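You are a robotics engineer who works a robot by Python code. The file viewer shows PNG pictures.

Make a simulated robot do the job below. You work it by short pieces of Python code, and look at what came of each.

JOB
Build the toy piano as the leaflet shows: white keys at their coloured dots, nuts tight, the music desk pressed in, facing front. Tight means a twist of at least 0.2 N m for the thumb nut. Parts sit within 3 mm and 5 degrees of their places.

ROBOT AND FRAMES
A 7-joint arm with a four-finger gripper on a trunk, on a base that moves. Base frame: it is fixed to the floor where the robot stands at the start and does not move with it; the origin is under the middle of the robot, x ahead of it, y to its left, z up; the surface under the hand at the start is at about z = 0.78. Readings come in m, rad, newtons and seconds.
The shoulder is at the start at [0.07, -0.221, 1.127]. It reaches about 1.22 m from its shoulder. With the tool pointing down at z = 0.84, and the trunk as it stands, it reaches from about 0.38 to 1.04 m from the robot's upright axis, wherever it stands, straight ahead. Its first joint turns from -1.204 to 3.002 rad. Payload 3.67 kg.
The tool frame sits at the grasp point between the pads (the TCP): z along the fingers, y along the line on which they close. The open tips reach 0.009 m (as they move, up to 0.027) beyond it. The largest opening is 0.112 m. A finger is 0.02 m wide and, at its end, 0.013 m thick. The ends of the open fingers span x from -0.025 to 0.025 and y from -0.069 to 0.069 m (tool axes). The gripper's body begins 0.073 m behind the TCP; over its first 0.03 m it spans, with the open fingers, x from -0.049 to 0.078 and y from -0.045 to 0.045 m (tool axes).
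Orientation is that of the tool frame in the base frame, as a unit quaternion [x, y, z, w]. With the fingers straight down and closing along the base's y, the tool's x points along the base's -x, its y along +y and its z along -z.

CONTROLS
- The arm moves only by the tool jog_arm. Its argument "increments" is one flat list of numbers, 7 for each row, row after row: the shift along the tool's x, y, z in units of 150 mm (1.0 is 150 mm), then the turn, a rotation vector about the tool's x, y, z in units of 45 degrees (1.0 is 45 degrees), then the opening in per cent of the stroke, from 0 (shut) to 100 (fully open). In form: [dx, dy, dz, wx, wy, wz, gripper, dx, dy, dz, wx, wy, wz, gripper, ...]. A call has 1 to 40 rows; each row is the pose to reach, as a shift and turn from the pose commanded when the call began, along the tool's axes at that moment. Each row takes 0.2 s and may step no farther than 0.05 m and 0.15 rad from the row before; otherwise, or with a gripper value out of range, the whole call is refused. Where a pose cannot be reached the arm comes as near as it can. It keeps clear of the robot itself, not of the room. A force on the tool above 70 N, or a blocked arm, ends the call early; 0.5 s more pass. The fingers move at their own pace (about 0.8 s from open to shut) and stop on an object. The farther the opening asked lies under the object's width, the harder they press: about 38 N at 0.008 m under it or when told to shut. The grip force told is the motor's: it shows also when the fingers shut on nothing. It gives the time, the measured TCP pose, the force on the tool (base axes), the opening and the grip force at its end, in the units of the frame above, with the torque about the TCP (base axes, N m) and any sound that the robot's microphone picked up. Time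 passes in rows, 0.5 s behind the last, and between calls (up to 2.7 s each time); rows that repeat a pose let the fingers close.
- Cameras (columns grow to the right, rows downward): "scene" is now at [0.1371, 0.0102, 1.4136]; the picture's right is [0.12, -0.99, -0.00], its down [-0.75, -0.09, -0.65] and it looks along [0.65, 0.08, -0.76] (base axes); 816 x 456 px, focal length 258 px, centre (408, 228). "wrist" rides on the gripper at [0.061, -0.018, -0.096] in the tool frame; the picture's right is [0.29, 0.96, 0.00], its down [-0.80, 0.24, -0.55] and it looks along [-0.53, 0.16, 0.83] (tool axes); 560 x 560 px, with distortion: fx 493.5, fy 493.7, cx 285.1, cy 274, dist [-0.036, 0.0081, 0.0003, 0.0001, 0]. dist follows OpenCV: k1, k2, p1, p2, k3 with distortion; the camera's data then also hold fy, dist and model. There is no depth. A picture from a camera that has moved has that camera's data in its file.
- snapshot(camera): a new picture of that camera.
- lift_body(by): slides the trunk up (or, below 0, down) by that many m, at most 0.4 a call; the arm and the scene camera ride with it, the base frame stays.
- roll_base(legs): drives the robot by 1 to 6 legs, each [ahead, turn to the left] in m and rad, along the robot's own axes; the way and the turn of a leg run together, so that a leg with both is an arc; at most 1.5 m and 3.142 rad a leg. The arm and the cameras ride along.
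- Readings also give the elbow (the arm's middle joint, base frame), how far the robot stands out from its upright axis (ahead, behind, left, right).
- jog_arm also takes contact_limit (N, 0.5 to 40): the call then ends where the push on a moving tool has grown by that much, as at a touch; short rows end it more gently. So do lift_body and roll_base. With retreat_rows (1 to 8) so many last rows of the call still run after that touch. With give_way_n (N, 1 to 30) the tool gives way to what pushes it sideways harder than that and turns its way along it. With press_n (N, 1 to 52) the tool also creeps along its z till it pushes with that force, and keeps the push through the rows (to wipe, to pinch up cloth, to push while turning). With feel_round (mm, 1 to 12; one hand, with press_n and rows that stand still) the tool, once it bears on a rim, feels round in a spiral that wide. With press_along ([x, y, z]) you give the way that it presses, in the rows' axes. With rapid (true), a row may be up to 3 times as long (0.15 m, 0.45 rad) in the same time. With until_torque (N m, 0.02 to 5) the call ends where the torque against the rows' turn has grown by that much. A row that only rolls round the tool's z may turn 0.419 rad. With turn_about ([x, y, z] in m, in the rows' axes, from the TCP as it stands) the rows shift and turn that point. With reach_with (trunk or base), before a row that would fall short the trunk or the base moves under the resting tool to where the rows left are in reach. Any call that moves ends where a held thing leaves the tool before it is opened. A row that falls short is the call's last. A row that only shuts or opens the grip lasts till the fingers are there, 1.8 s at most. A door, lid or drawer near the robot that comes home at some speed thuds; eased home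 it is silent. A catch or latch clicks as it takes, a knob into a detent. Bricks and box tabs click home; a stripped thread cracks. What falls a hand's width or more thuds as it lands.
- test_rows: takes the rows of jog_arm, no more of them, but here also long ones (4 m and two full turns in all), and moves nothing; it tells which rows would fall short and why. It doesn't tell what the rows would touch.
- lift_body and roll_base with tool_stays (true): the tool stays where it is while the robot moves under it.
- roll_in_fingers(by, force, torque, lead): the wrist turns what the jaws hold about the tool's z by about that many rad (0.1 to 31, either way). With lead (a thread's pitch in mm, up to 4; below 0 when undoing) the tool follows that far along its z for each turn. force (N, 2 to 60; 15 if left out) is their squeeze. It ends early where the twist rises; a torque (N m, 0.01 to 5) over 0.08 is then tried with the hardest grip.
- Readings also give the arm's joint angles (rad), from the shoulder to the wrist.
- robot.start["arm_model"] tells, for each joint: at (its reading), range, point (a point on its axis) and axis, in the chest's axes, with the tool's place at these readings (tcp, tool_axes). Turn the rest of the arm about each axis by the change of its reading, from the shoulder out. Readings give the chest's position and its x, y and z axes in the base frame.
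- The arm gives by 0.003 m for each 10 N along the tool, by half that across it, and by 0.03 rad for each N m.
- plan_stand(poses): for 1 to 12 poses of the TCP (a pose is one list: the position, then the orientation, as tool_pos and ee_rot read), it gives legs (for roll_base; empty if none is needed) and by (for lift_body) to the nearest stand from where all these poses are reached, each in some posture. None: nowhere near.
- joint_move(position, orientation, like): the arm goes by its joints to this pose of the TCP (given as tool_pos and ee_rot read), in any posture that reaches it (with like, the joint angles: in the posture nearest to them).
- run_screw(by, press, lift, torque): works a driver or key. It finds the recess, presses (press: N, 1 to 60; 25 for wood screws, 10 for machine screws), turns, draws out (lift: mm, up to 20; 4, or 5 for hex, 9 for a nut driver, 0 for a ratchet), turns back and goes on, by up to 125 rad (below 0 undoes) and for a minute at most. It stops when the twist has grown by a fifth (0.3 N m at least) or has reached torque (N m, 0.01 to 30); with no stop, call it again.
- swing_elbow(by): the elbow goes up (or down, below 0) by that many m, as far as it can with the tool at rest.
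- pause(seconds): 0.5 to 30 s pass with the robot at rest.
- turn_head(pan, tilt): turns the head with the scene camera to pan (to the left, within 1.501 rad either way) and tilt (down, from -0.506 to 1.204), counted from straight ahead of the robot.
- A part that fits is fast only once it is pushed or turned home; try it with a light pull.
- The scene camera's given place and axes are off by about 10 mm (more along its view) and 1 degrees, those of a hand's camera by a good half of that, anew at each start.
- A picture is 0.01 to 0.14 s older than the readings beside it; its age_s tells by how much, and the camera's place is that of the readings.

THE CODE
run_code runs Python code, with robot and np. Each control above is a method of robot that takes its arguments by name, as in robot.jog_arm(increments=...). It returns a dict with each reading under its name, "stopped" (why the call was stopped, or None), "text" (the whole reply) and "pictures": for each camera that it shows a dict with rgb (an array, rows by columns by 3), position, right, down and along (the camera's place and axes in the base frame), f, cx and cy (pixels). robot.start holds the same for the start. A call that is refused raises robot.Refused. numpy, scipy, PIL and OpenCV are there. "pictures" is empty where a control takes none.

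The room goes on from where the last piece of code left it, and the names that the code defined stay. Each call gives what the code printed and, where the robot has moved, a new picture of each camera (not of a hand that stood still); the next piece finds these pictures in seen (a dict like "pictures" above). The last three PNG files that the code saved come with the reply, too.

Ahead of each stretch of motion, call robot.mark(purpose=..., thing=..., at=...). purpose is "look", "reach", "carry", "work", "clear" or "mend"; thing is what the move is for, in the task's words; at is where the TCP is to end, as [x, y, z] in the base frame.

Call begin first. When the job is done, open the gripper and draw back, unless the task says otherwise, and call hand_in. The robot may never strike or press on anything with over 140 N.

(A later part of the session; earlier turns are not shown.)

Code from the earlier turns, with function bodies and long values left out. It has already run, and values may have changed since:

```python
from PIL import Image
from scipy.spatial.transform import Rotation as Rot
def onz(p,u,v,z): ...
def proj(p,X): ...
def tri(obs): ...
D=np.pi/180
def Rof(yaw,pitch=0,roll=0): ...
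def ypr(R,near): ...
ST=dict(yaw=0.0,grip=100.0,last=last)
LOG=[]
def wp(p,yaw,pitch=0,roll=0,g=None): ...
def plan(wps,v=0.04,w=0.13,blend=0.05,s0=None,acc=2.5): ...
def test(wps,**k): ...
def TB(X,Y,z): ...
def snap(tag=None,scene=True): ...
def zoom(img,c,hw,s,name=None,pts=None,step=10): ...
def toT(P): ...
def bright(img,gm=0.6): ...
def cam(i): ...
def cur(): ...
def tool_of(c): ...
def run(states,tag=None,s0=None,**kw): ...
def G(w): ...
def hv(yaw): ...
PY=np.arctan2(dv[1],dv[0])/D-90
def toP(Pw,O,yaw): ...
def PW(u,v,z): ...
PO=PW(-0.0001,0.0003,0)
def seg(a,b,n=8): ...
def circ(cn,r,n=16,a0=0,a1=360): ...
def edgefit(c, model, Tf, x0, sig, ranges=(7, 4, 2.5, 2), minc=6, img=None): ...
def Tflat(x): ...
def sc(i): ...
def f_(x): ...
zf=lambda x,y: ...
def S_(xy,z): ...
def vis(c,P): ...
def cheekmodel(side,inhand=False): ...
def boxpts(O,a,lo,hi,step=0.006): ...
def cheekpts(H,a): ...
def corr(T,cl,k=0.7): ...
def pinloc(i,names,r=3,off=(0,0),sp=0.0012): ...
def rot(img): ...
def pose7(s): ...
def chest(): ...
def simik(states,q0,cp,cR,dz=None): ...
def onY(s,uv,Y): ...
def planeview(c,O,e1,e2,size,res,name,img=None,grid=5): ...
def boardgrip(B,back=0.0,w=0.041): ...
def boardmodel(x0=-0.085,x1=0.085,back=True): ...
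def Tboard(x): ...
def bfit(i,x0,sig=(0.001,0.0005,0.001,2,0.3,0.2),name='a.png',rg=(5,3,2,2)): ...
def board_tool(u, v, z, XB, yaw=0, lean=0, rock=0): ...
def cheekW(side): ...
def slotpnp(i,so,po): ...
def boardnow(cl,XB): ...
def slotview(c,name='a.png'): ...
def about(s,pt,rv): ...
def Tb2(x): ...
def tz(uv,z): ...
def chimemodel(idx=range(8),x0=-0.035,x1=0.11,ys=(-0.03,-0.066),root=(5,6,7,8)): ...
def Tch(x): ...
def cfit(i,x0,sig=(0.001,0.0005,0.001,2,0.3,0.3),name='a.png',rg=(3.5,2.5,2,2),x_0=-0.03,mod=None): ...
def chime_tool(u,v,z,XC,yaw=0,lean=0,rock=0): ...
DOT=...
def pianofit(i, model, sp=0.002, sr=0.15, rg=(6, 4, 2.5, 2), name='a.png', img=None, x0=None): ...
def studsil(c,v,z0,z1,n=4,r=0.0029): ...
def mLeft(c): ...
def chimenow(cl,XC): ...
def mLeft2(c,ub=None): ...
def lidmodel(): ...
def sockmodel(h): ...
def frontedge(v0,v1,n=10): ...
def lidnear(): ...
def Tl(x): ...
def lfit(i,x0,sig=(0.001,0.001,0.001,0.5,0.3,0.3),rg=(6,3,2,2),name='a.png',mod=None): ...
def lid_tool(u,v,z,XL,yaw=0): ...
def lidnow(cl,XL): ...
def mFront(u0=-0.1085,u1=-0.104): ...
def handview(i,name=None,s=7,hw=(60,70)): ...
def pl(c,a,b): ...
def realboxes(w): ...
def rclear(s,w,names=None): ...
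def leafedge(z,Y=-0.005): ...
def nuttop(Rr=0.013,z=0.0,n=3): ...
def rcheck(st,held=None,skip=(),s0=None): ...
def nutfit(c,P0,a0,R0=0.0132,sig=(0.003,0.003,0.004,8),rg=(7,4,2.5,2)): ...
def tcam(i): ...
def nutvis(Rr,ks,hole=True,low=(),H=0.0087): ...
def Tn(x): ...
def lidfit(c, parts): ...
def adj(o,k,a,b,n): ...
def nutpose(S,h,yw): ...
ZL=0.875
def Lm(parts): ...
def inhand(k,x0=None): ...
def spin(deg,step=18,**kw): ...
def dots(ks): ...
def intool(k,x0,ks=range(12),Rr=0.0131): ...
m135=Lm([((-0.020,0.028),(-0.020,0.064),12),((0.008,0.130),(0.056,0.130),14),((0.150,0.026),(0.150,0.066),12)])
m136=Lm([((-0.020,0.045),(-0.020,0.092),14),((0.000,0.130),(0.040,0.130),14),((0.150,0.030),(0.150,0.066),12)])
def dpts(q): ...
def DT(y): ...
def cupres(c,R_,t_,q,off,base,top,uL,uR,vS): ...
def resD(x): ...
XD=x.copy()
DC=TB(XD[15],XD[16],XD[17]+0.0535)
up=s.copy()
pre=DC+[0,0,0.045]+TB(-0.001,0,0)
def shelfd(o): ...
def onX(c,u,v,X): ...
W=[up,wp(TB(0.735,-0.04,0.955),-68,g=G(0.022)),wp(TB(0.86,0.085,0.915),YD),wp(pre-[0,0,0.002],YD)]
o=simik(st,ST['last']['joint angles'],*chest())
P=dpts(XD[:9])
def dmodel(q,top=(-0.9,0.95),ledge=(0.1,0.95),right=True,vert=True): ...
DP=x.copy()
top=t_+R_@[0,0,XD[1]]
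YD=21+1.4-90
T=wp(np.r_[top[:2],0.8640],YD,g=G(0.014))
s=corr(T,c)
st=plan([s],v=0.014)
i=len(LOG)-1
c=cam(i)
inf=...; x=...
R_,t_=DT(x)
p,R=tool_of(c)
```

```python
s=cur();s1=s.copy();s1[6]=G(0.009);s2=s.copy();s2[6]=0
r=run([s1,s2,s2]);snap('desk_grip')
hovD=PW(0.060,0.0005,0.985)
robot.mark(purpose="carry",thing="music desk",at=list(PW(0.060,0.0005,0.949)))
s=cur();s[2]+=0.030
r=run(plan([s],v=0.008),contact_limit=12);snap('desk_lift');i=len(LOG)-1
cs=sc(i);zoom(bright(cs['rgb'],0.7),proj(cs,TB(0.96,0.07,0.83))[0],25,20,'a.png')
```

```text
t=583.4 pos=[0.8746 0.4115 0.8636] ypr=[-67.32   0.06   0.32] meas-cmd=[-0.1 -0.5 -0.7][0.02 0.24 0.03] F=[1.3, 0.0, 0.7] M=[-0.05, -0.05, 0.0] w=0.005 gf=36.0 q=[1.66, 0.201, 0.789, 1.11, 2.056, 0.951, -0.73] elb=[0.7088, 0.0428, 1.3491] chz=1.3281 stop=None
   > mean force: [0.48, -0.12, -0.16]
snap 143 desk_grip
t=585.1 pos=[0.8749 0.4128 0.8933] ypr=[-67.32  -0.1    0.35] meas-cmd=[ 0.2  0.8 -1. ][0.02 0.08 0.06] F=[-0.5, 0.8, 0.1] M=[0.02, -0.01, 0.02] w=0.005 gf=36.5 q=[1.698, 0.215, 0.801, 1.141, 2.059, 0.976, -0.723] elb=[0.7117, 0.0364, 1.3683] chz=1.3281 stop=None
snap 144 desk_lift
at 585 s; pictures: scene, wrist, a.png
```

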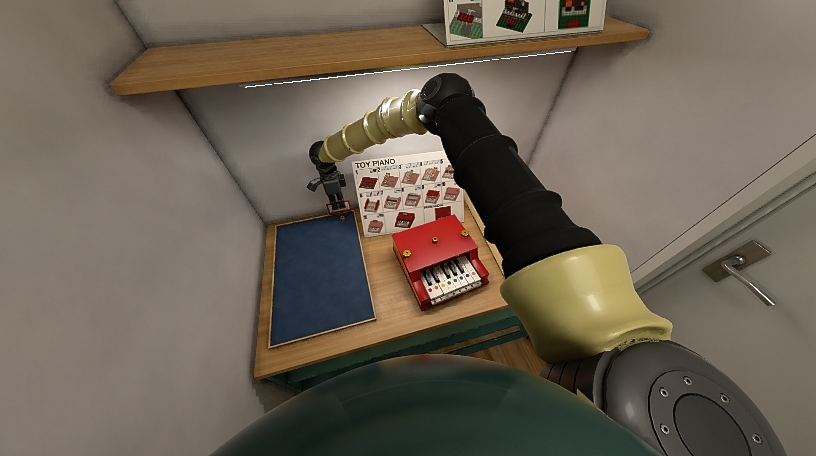

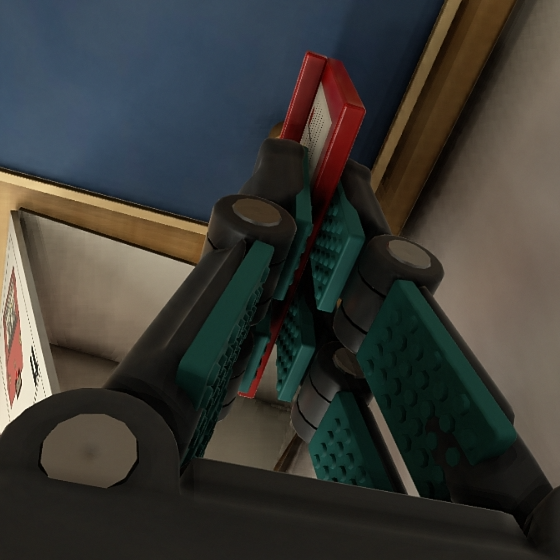

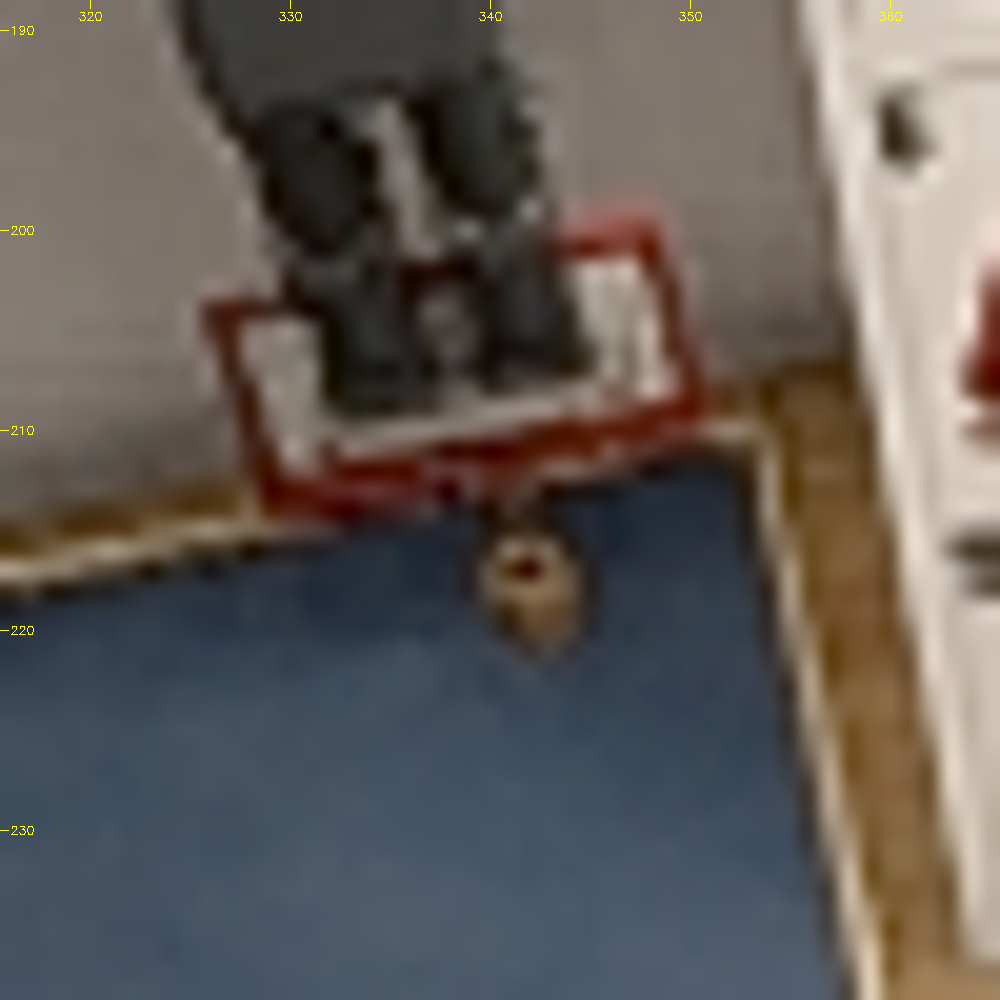

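```python
RD0=np.array([[0,1,0],[1,0,0],[0,0,-1.]])
def DH(y): return Rot.from_rotvec(y[3:6]*D).as_matrix()@RD0,y[:3]
QD=np.array([0.045,0.054,0.005,0.006,0.0045])
def dm_open(q):
    W,H,t,L,h=q[:5]
    return dmodel(q,top=(-0.9,0.95),ledge=(0.35,0.95))+seg([-t/2,-W,0.15*H],[-t/2,-W,0.9*H],6)+seg([-t/2-L*0.8,-W,h],[-t/2-L*0.2,-W,h],3)
def dm_shut(q):
    W,H,t,L,h=q[:5]
    return seg([t/2,0.45*W,H],[t/2,0.95*W,H],8)+seg([-t/2,0.45*W,H],[-t/2,0.95*W,H],8)+seg([-t/2*0.6,W,H],[t/2*0.6,W,H],4)+seg([-t/2*0.6,-W,H],[t/2*0.6,-W,H],4)+seg([t/2,-0.95*W,H],[t/2,-0.7*W,H],4)+seg([t/2,W,0.1*H],[t/2,W,0.9*H],8)+seg([-t/2-L,0.45*W,0],[-t/2-L,0.95*W,0],10)+seg([-t/2-L*0.8,W,0],[t/2*0.7,W,0],6)
for H in(0.052,0.053,0.054,0.055):
    QD[1]=H
    x,inf=edgefit(tcam(142),dm_open(QD),DH,np.r_[0.0005,-0.0004,0.051,0,0,0],[0.002,0.002,0.003,1,1,1],ranges=(7,4,2,2),minc=4);print(H,x[:3]*1000,x[3:],inf['n'],inf['med'],inf['bad'])
    x2,inf2=edgefit(tcam(144),dm_shut(QD),DH,x,[0.002,0.002,0.001,1,1,1],ranges=(6,4,2,2),minc=4);print('   ',x2[:3]*1000,x2[3:],inf2['n'],inf2['med'],inf2['bad'],'peg tip',(DH(x2)[0]@[0,0,-0.021]+x2[:3])*1000)
Image.fromarray(np.hstack([zoom(bright(LOG[k]['wrist']['rgb'],0.6),(300,225),(80,185),3.6,None,pts=f['uv'],step=20) for k,f in((142,inf),(144,inf2))])).save('a.png')
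p,R=tool_of(cam(142));print('tool axes in 142',ypr(R,-1)/D,'vertical in tool',R.T@[0,0,-1],toT(p))
```

```text
0.052 [-0.2245 -0.1558 52.2325] [0.922  0.0757 0.1321] 65 0.1879712952453982 2
    [-0.4888 -0.5836 50.9181] [ 0.1143 -0.4694  0.2688] 51 0.18205682337604234 9 peg tip [-0.6607 -0.6259 71.9174]
0.053 [-0.3867 -0.06   53.3693] [ 0.8349 -0.054   0.1717] 67 0.2155180892482135 1
    [-0.6542 -0.4876 52.0518] [ 0.0433 -0.5903  0.2979] 51 0.17356460948871466 8 peg tip [-0.8705 -0.504  73.0507]
0.054 [-0.5794  0.0042 54.4762] [ 0.7794 -0.2224  0.2539] 67 0.19513999642662497 2
    [-0.7562 -0.3969 53.1279] [-0.0344 -0.6607  0.3118] 51 0.15815874490274567 8 peg tip [-0.9983 -0.385  74.1265]
0.055 [-0.7413  0.1048 55.6112] [ 0.6925 -0.3404  0.2841] 67 0.190082460705697 4
    [-0.9369 -0.3071 54.2685] [-0.0912 -0.7874  0.3426] 51 0.17707037698290623 9 peg tip [-1.2256 -0.2746 75.2665]
tool axes in 142 [-67.2101  -0.0787   0.2919] vertical in tool [-0.0014 -0.0051  1.    ] [0.9633 0.0718 0.8638]
at 585 s; pictures: a.png
```

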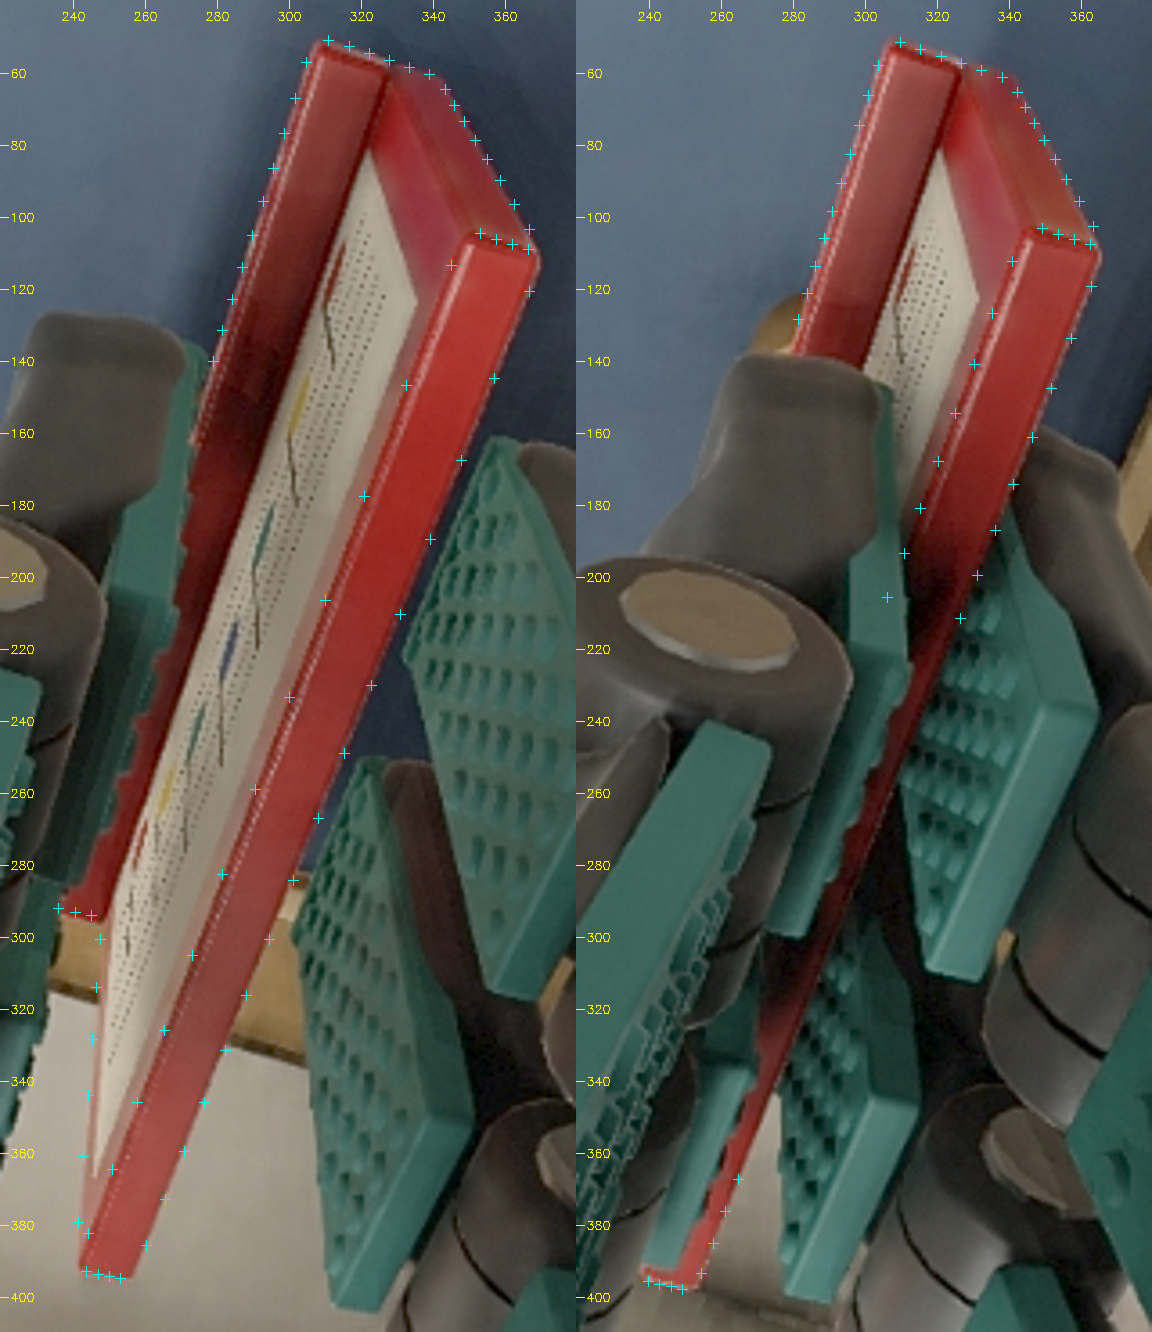

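```python
QD[1]=0.052
c=cam(141);R_,t_=DT(DP)
a=zoom(bright(c['rgb'],0.55),(279,132),18,20,None,pts=proj(c,[np.r_[(t_+0.009*np.array([np.cos(k),np.sin(k),0]))[:2],0.788] for k in np.arange(0,6.28,0.2)]),step=5)
c4=cam(144);b=zoom(bright(c4['rgb'],0.55),(279,132),18,20,None,pts=proj(c4,[np.r_[(t_+0.009*np.array([np.cos(k),np.sin(k),0]))[:2],0.788] for k in np.arange(0,6.28,0.2)]),step=5)
Image.fromarray(np.hstack([a,b])).save('a.png')
cA=pianofit(135,m135,sp=0.0015,sr=0.2,name=None);cB=pianofit(136,m136,sp=0.0015,sr=0.2,name=None)
m121=Lm([((-0.020,-0.012),(-0.020,-0.085),12),((-0.020,0.070),(-0.020,0.115),8),((0.040,-0.130),(0.0,-0.130),8)])+sum([circ(DOT[k],0.0066,10) for k in 'GAB'],[])
cC=pianofit(121,m121,sp=0.0015,sr=0.2,name='b.png')
ims=[];ob=[]
for cc in(cA,cB,cC):
    x,inf=edgefit(cc,circ([0,0,0],0.0088,16)+circ([0,0,0],0.0055,12),Tflat,np.r_[PW(0.060,0.0003,0.892),0],[0.002,0.002,0.0003,1e-3],ranges=(3,2,2));print(toP(x[:3],PO,PY),inf['med'],inf['bad'])
    uv=proj(cc,x[:3])[0];ob.append((cc,*uv));ims.append(zoom(bright(cc['rgb'],0.6),uv,35,7,None,pts=inf['uv']))
Image.fromarray(np.hstack(ims)).save('c.png');X,e=tri(ob);print(toP(X,PO,PY),e)
```

```text
fit [-0.38  0.39  0.03] [-0.06 -0.03  0.17] {'n': 38, 'N': 38, 'med': 0.10523442842737146, 'bad': 0} sd [0.3  0.27 0.37]
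fit [-0.38 -0.27 -0.33] [-0.18 -0.06  0.05] {'n': 39, 'N': 40, 'med': 0.1493186203242771, 'bad': 4} sd [0.17 0.24 0.43]
fit [ 0.51 -0.92  0.65] [ 0.11  0.08 -0.05] {'n': 56, 'N': 58, 'med': 0.07903863788707396, 'bad': 5} sd [0.35 0.61 0.24]
[ 0.0606 -0.0012  0.8918] 0.15191008856544175 7
[0.0598 0.0014 0.8921] 0.833864886939871 11
[ 0.0595 -0.0002  0.8919] 0.29861429661665295 7
[0.06   0.0001 0.8922] [array([ 1.2262, -1.5889]), array([-2.6674,  1.6673]), array([-0.3524, -1.2165])]
at 585 s; pictures: a.png, b.png, c.png
```

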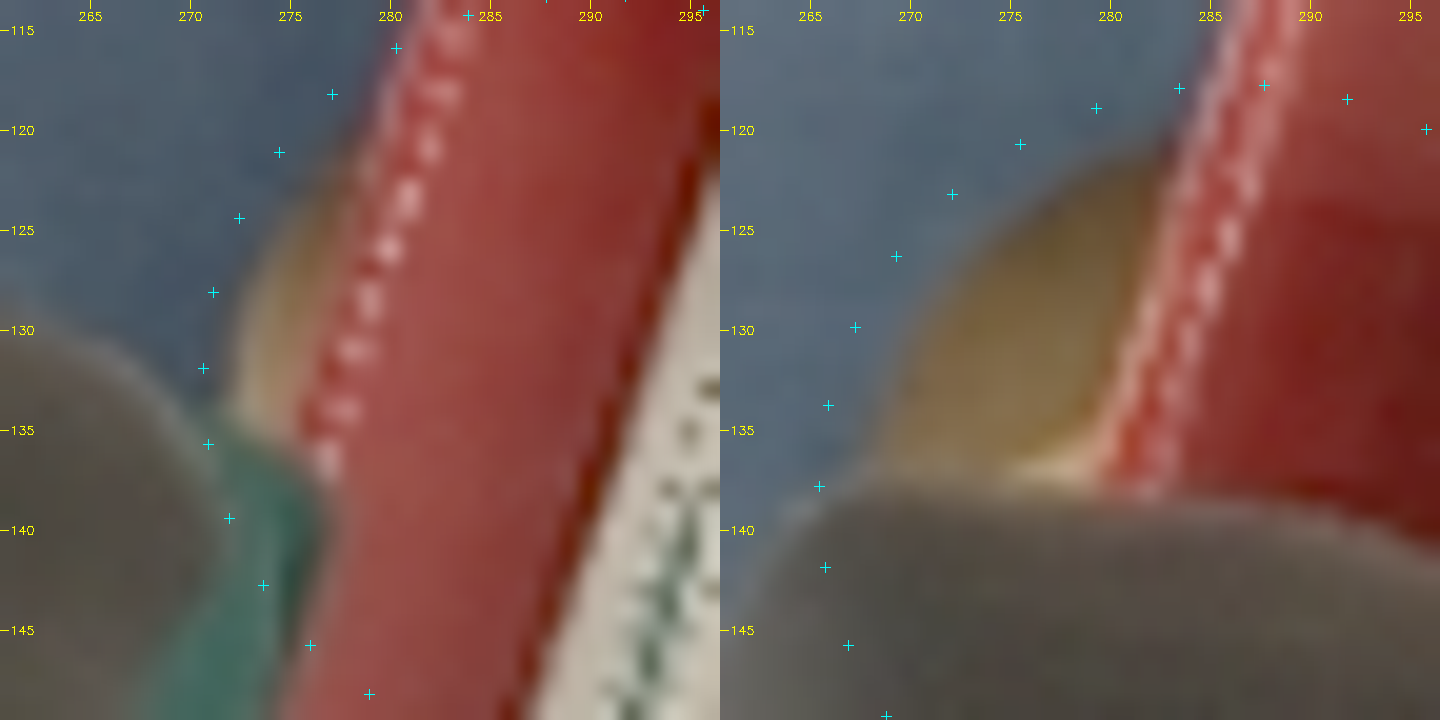

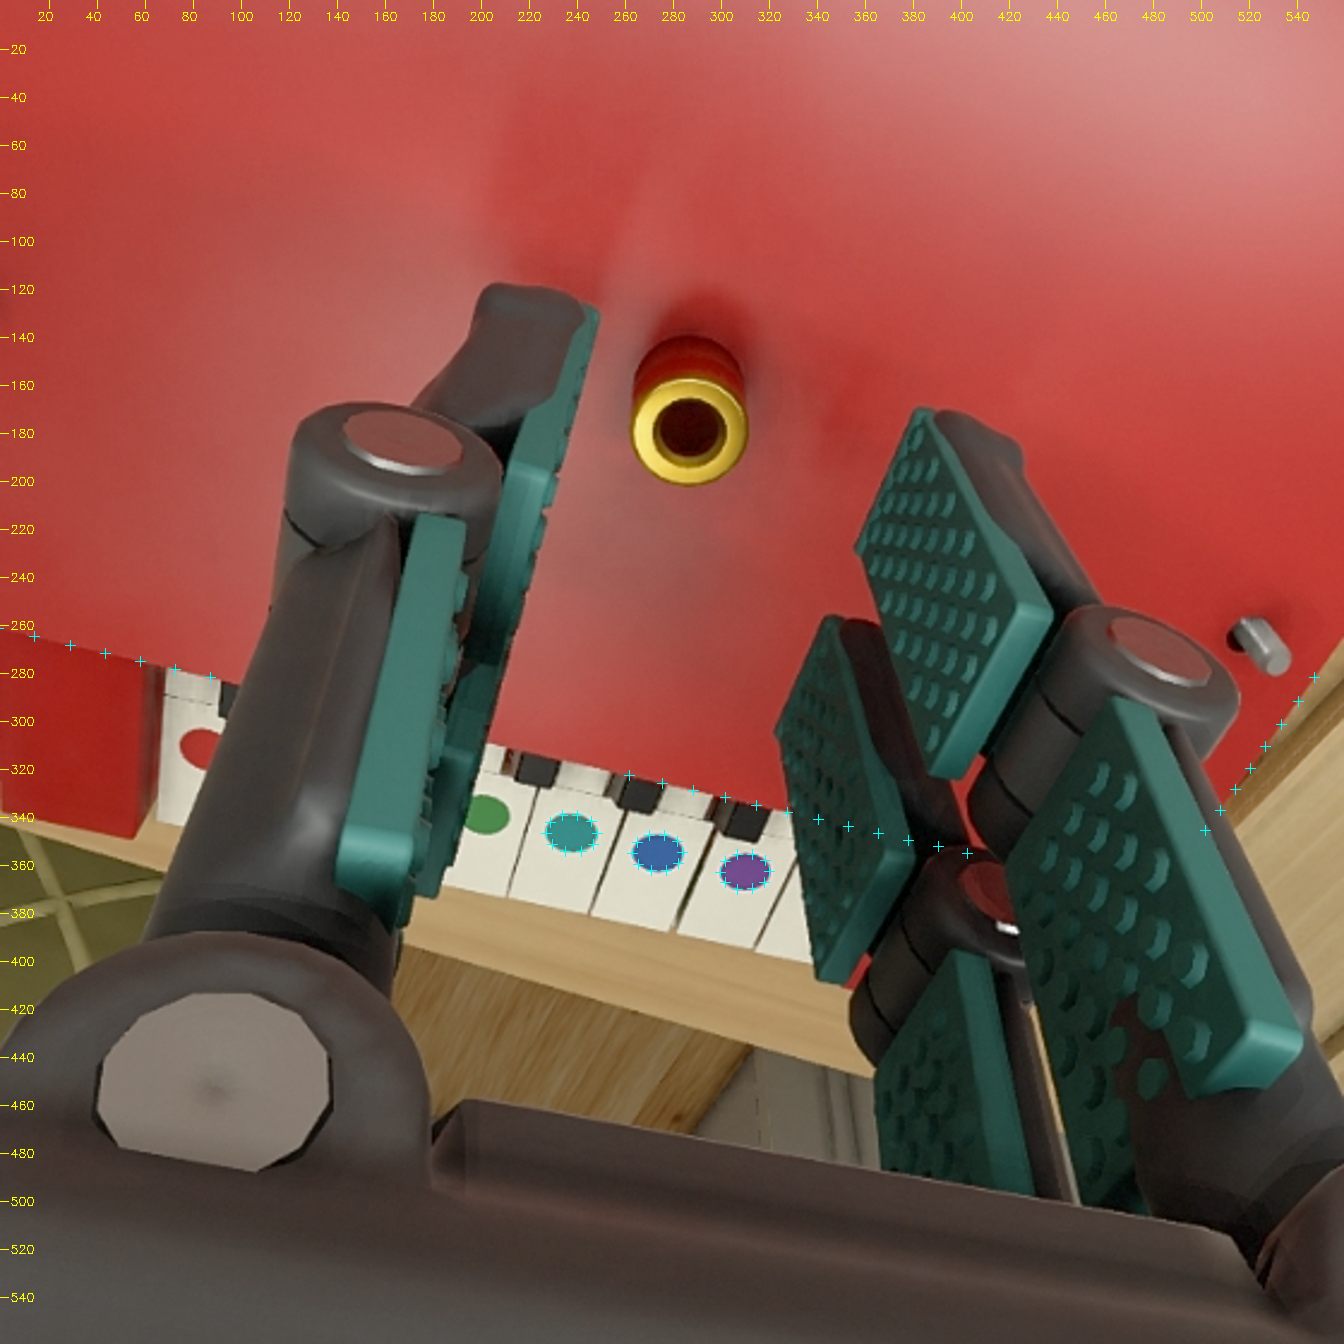

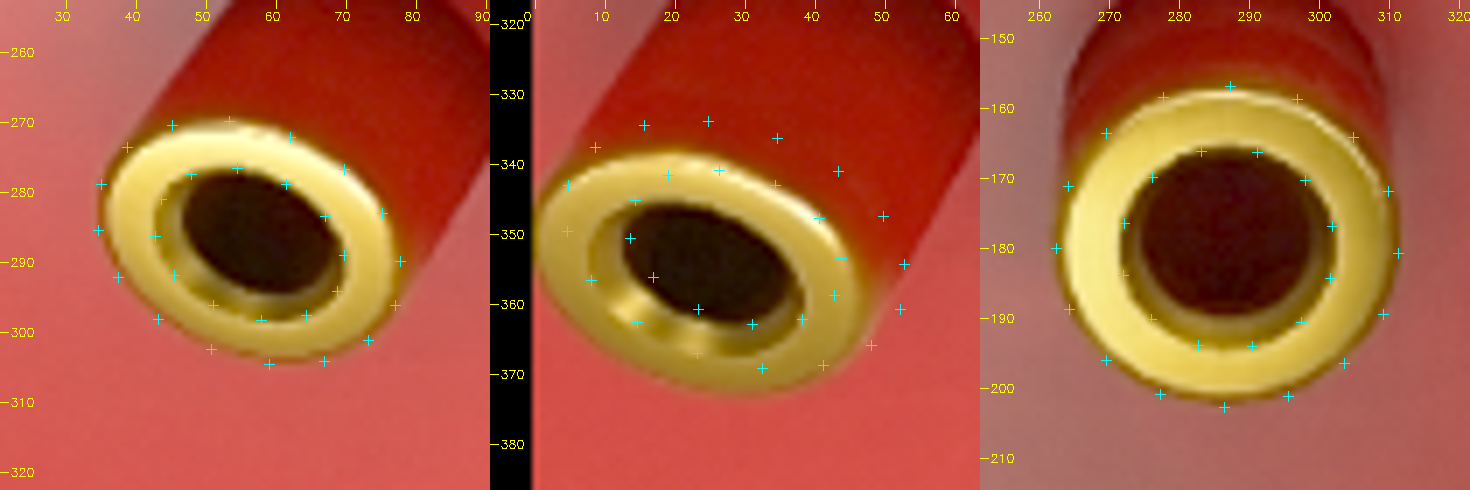

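```python
PEG=np.array([-0.00065,-0.0006,0.072]);SOCK=PW(0.060,0.0,0.893)
HD=[((-0.046,-0.0095,-0.002),(0.046,0.003,0.053)),((-0.009,-0.009,0.05),(0.009,0.009,0.076))]
YP=PY-90+0.3
def deskpose(h):
    R=Rof(YP*D);return wp(SOCK+[0,0,h]-R@PEG,YP,g=0)
T=deskpose(0.010)
W=[wp(TB(0.87,0.085,0.915),-67),wp(TB(0.775,0.0,0.985),-64),wp(T[:3]+TB(0.004,0.03,0.016),YP),T]
st=plan(W,blend=[0.05,0.07,0.02]);o=rcheck(st,HD,skip=('desk',));print(len(st),o);test(W,blend=[0.05,0.07,0.02])
print(shelfd(simik(st,ST['last']['joint angles'],*chest())))
assert min(o.values())>0.004
r=run(st);snap('desk_hov');i=len(LOG)-1;c=cam(i)
zoom(bright(c['rgb'],0.6),(280,280),280,2.4,'a.png',pts=proj(c,[SOCK+0.009*np.array([np.cos(k),np.sin(k),0])+[0,0,dz] for k in np.arange(0,6.28,0.5) for dz in(0,-0.018)]),step=20)
```

```text
15 {'studs': 0.0502, 'hammers': 0.0552, 'leaflet': 0.022, 'wallB': 0.0253, 'cheekLp': 0.045, 'cheekRp': 0.0749, 'board': 0.0586, 'chimeP': 0.0322, 'lid': 0.007, 'leafE': 0.027, 'nutRp': 0.0632, 'nutLp': 0.0416}
15 every row is in reach
[0.043 0.042 0.044 0.045 0.047 0.054 0.063 0.074 0.086 0.098 0.111 0.125 0.139 0.147 0.15 ]
t=588.6 pos=[0.7392 0.0261 0.9749] ypr=[-60.67   0.17  -0.3 ] meas-cmd=[-0.4  1.8 -0.1][-0.18  0.17 -0.3 ] F=[0.5, 0.5, 0.7] M=[0.01, 0.01, 0.01] w=0.005 gf=36.2 q=[2.238, 0.82, 0.375, 2.107, 1.674, 0.798, -0.592] elb=[0.6728, -0.314, 1.5285] chz=1.3327 stop=None
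snap 145 desk_hov
at 589 s; pictures: scene, wrist, a.png
```

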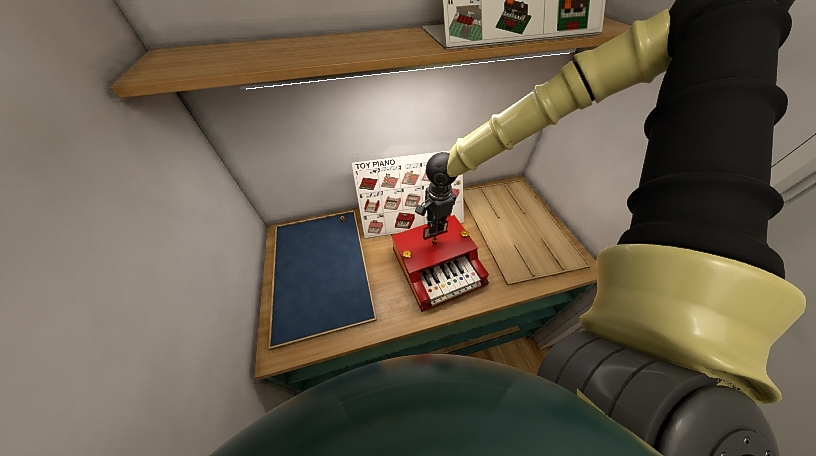

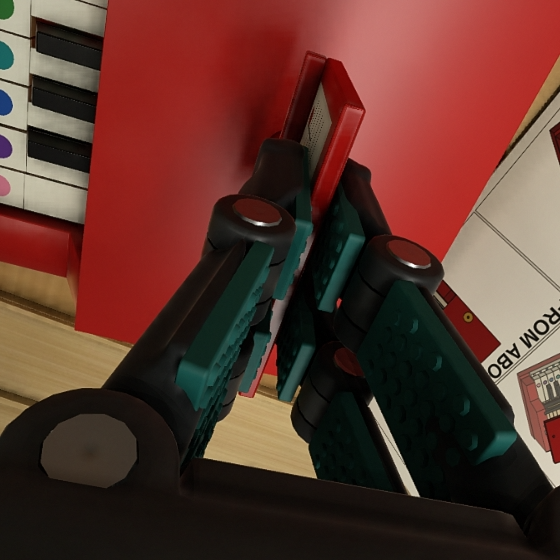

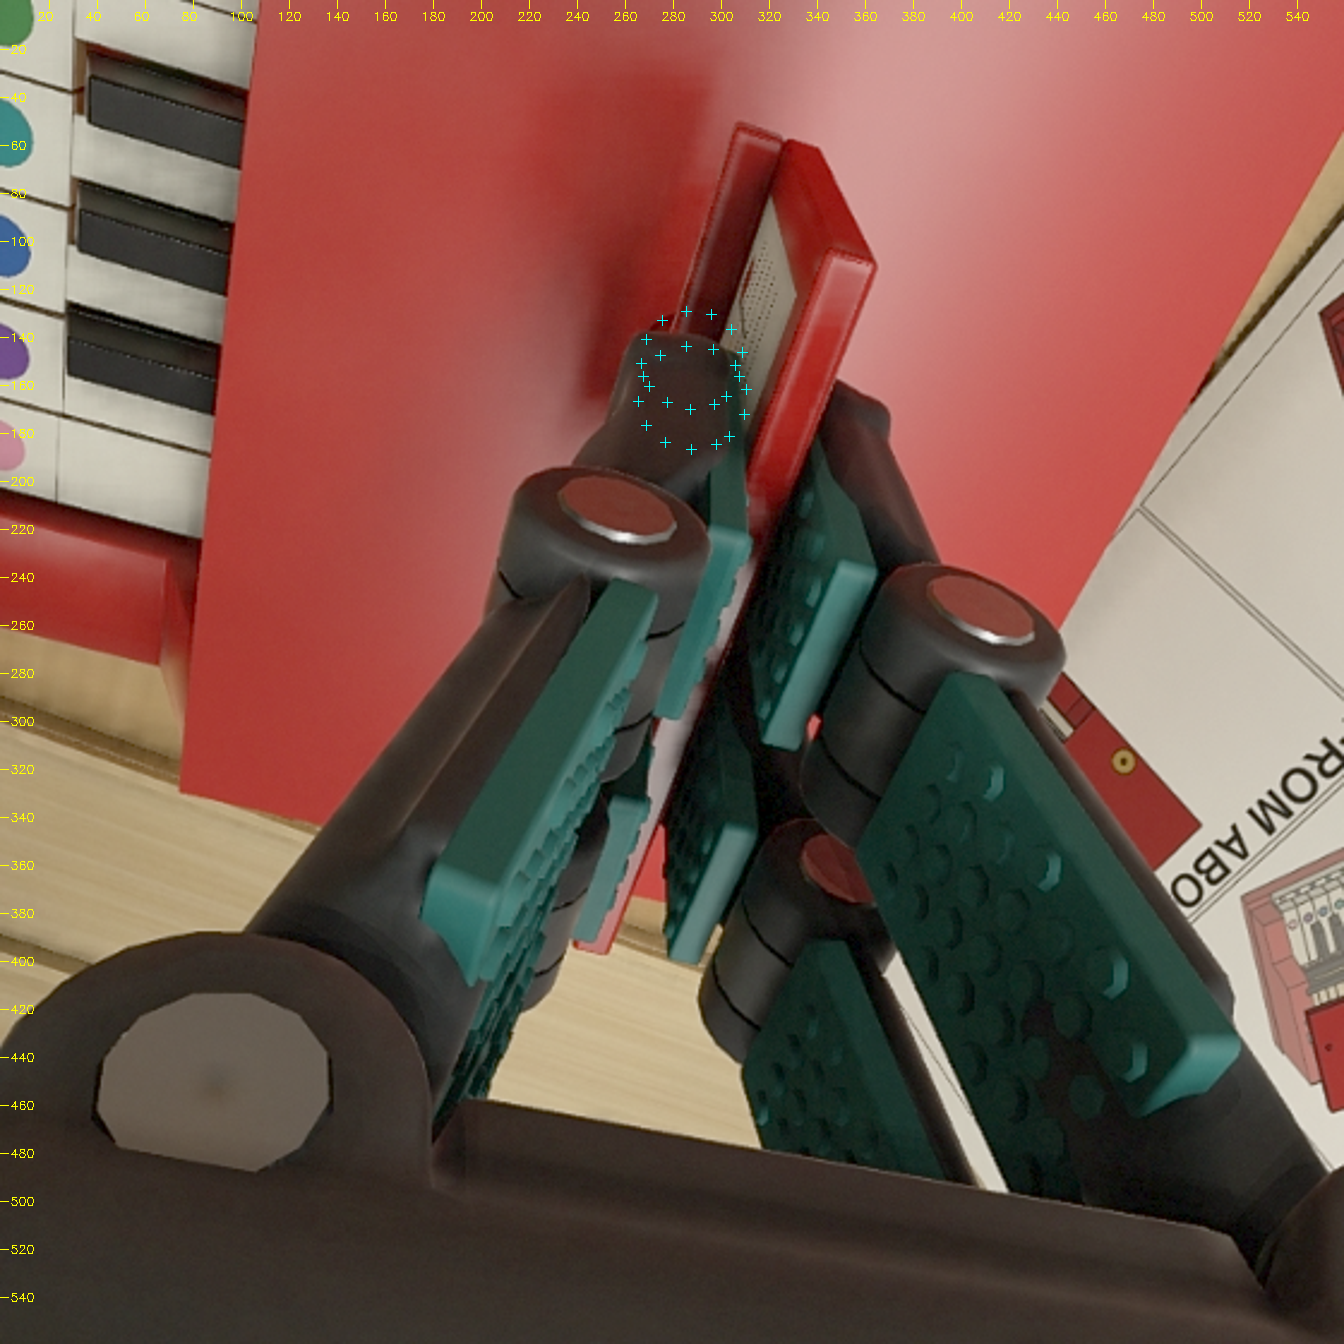

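```python
print(toP([onz(c,u,v,ZL) for u,v in((106,8),(75,329),(130,342),(266,373),(556,62),(445,255))],PO,PY))
m145=Lm([((-0.020,0.020),(-0.020,-0.127),24),((-0.017,-0.130),(0.006,-0.130),8),((0.150,0.022),(0.150,-0.065),18)])
cl=pianofit(145,m145,sp=0.0015,sr=0.2,name='a.png');p,R=tool_of(cl)
x2,inf2=edgefit(tcam(145),dm_shut(QD),DH,np.r_[-0.0005,-0.0006,0.051,0.1,-0.4,0.27],[0.001,0.001,0.0005,0.5,0.5,0.5],ranges=(3,2,2),minc=4);print(x2[:3]*1000,x2[3:],inf2['med'],inf2['bad'])
print('peg tip - socket (u,v,z)',(toP(p+R@PEG,PO,PY)-[0.06,0,0.893])*1000,ypr(R,-1)/D)
cs=sc(145);zoom(bright(cs['rgb'],0.7),proj(cs,PW(0.06,0,0.915))[0],22,20,'b.png',pts=proj(cs,[SOCK,p+R@PEG]))
```

```text
[[-0.0206  0.032   0.875 ]
 [-0.02   -0.1291  0.875 ]
 [ 0.0098 -0.1295  0.875 ]
 [ 0.0878 -0.1297  0.875 ]
 [ 0.1492  0.0658  0.875 ]
 [ 0.1488 -0.0272  0.875 ]]
fit [0.04 1.28 1.  ] [-0.01 -0.01  0.1 ] {'n': 45, 'N': 50, 'med': 0.1133121650782678, 'bad': 3} sd [0.4  0.73 0.14]
[-0.2808 -0.4595 50.9838] [-0.1889  0.3924  0.457 ] 0.4235641576163617 6
peg tip - socket (u,v,z) [-0.4693  2.617  10.4042] [-60.4601   0.167   -0.2066]
at 589 s; pictures: a.png, b.png
```

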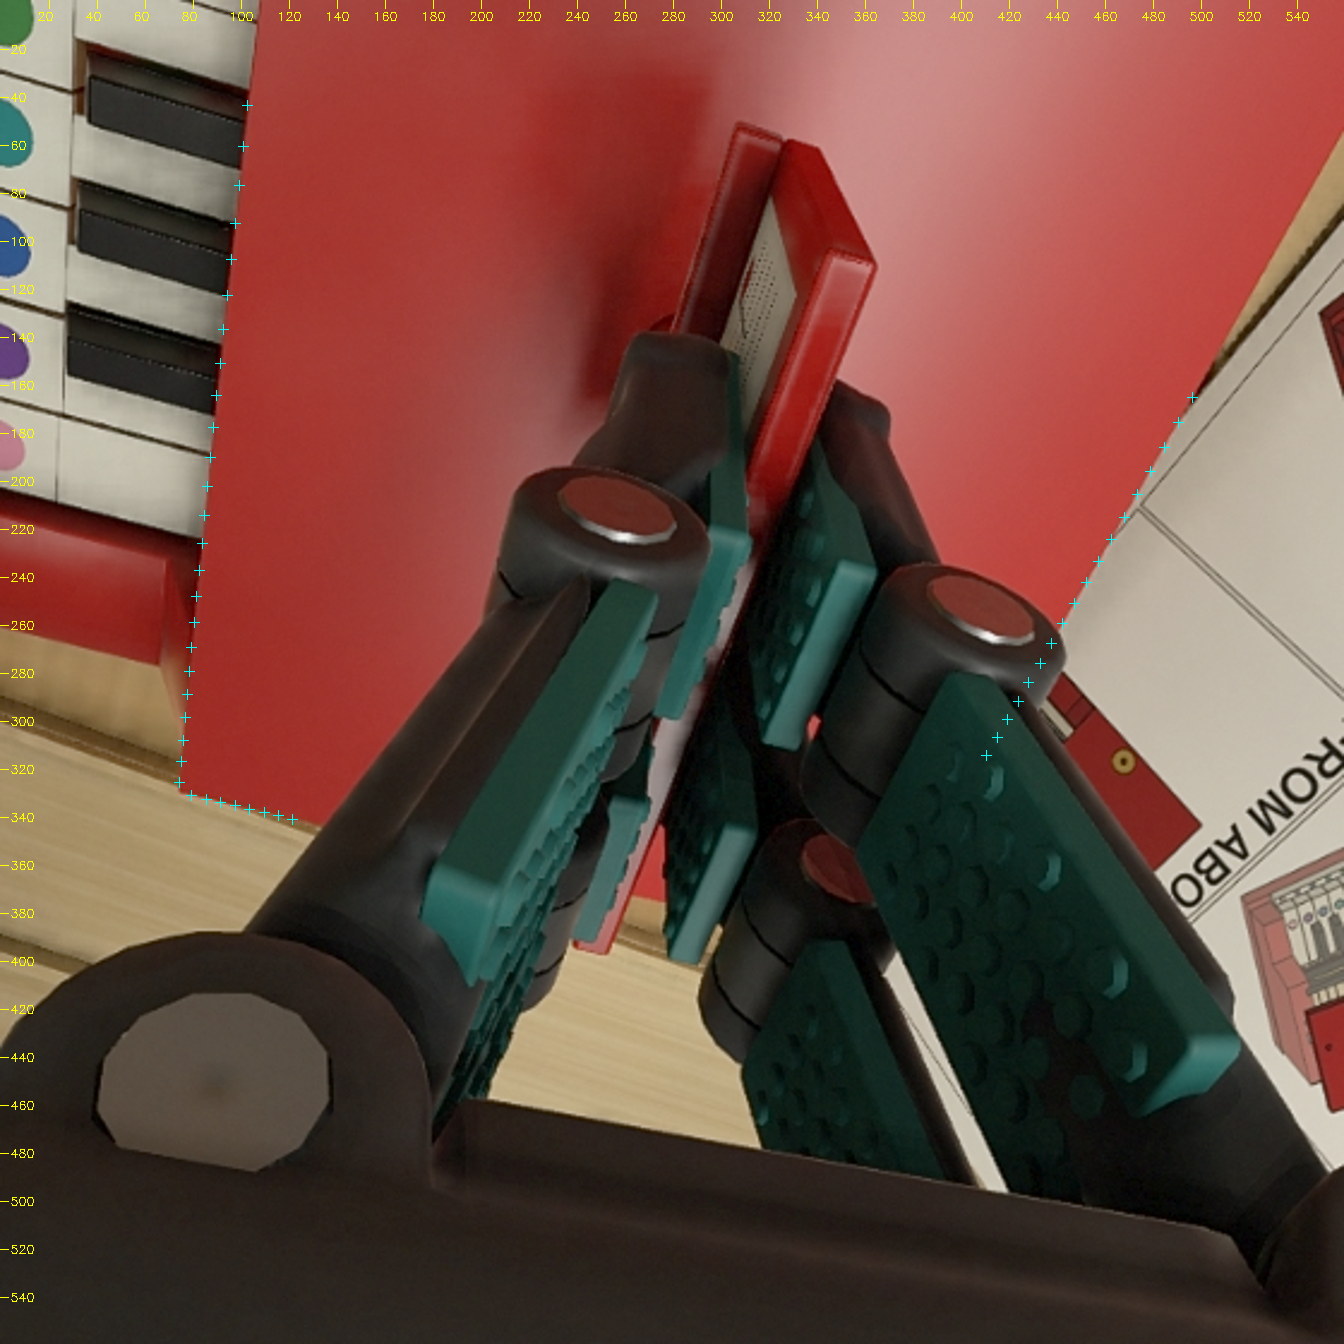

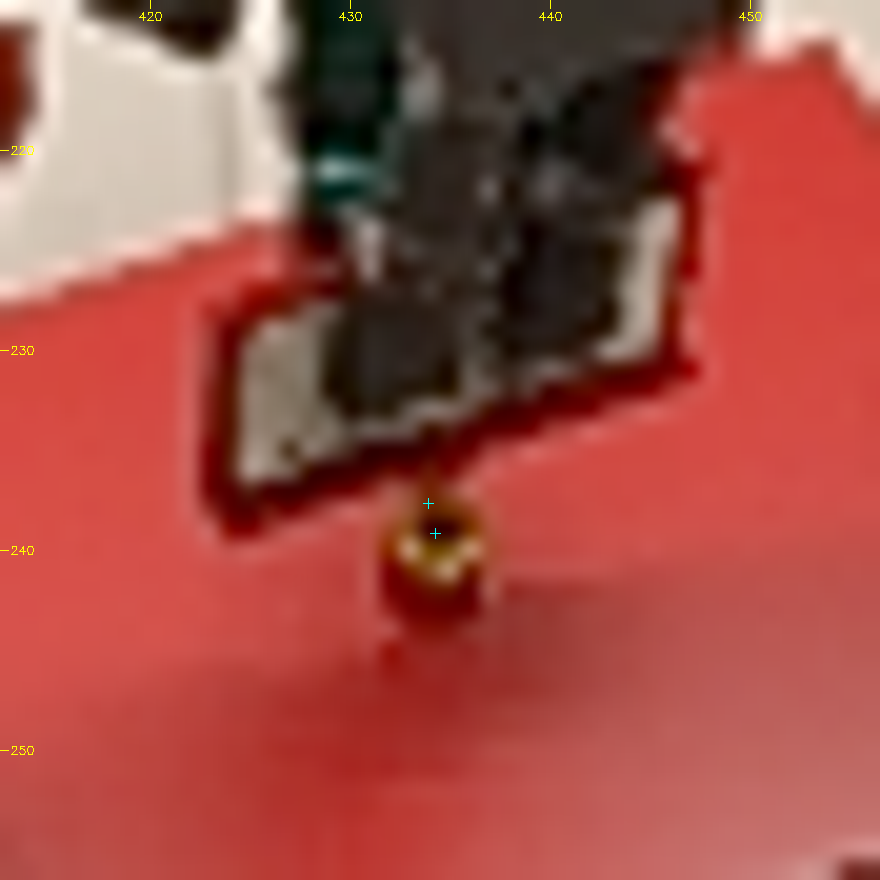

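```python
m145=Lm([((-0.020,0.020),(-0.020,-0.127),24),((-0.017,-0.130),(0.006,-0.130),8),((0.150,0.060),(0.150,-0.022),18),((0.085,-0.130),(0.092,-0.130),3)])
cl=pianofit(145,m145,sp=0.0015,sr=0.2,name=None);p,R=tool_of(cl);print((toP(p+R@PEG,PO,PY)-[0.06,0,0.893])*1000)
ring=[SOCK+0.009*np.array([np.cos(k),np.sin(k),0])+[0,0,-0.018] for k in np.arange(0,6.28,0.2)]
zoom(bright(cl['rgb'],0.55),(279,136),14,25,'b.png',pts=proj(cl,ring),step=5)
T=deskpose(0.0035);T[:3]+=0.0002*hv(PY+90);s=corr(T,cl)
mid=s.copy();mid[2]+=0.003
r=run(plan([mid,s],v=0.005,blend=0.003),contact_limit=3);snap('desk_al');i=len(LOG)-1
cl=pianofit(i,m145,sp=0.0015,sr=0.2,name='a.png');p,R=tool_of(cl);print('peg tip - socket',(toP(p+R@PEG,PO,PY)-[0.06,0,0.893])*1000,ypr(R,-1)/D)
```

```text
fit [0.07 0.93 0.97] [ 0.06 -0.05  0.08] {'n': 53, 'N': 53, 'med': 0.0867488110576036, 'bad': 3} sd [0.3  0.46 0.1 ]
[-0.53    2.3518 10.3732]
delta [ 1.4 -1.8 -6.9] [-0.01 -0.09  0.1 ]
t=589.6 pos=[0.7407 0.0225 0.9679] ypr=[-60.67   0.17  -0.3 ] meas-cmd=[-0.3  0.1 -0.2][-0.17  0.26 -0.4 ] F=[0.2, -0.1, 0.5] M=[-0.01, 0.0, -0.01] w=0.005 gf=36.2 q=[2.227, 0.822, 0.372, 2.101, 1.667, 0.791, -0.595] elb=[0.6783, -0.3145, 1.526] chz=1.3326 stop=None
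snap 146 desk_al
fit [0.16 0.47 1.37] [ 0.06 -0.01  0.12] {'n': 50, 'N': 53, 'med': 0.0647957961124278, 'bad': 3} sd [0.28 0.45 0.1 ]
peg tip - socket [-0.2582 -1.0557  4.0083] [-60.4563   0.0958  -0.2008]
at 590 s; pictures: scene, wrist, b.png, a.png
```

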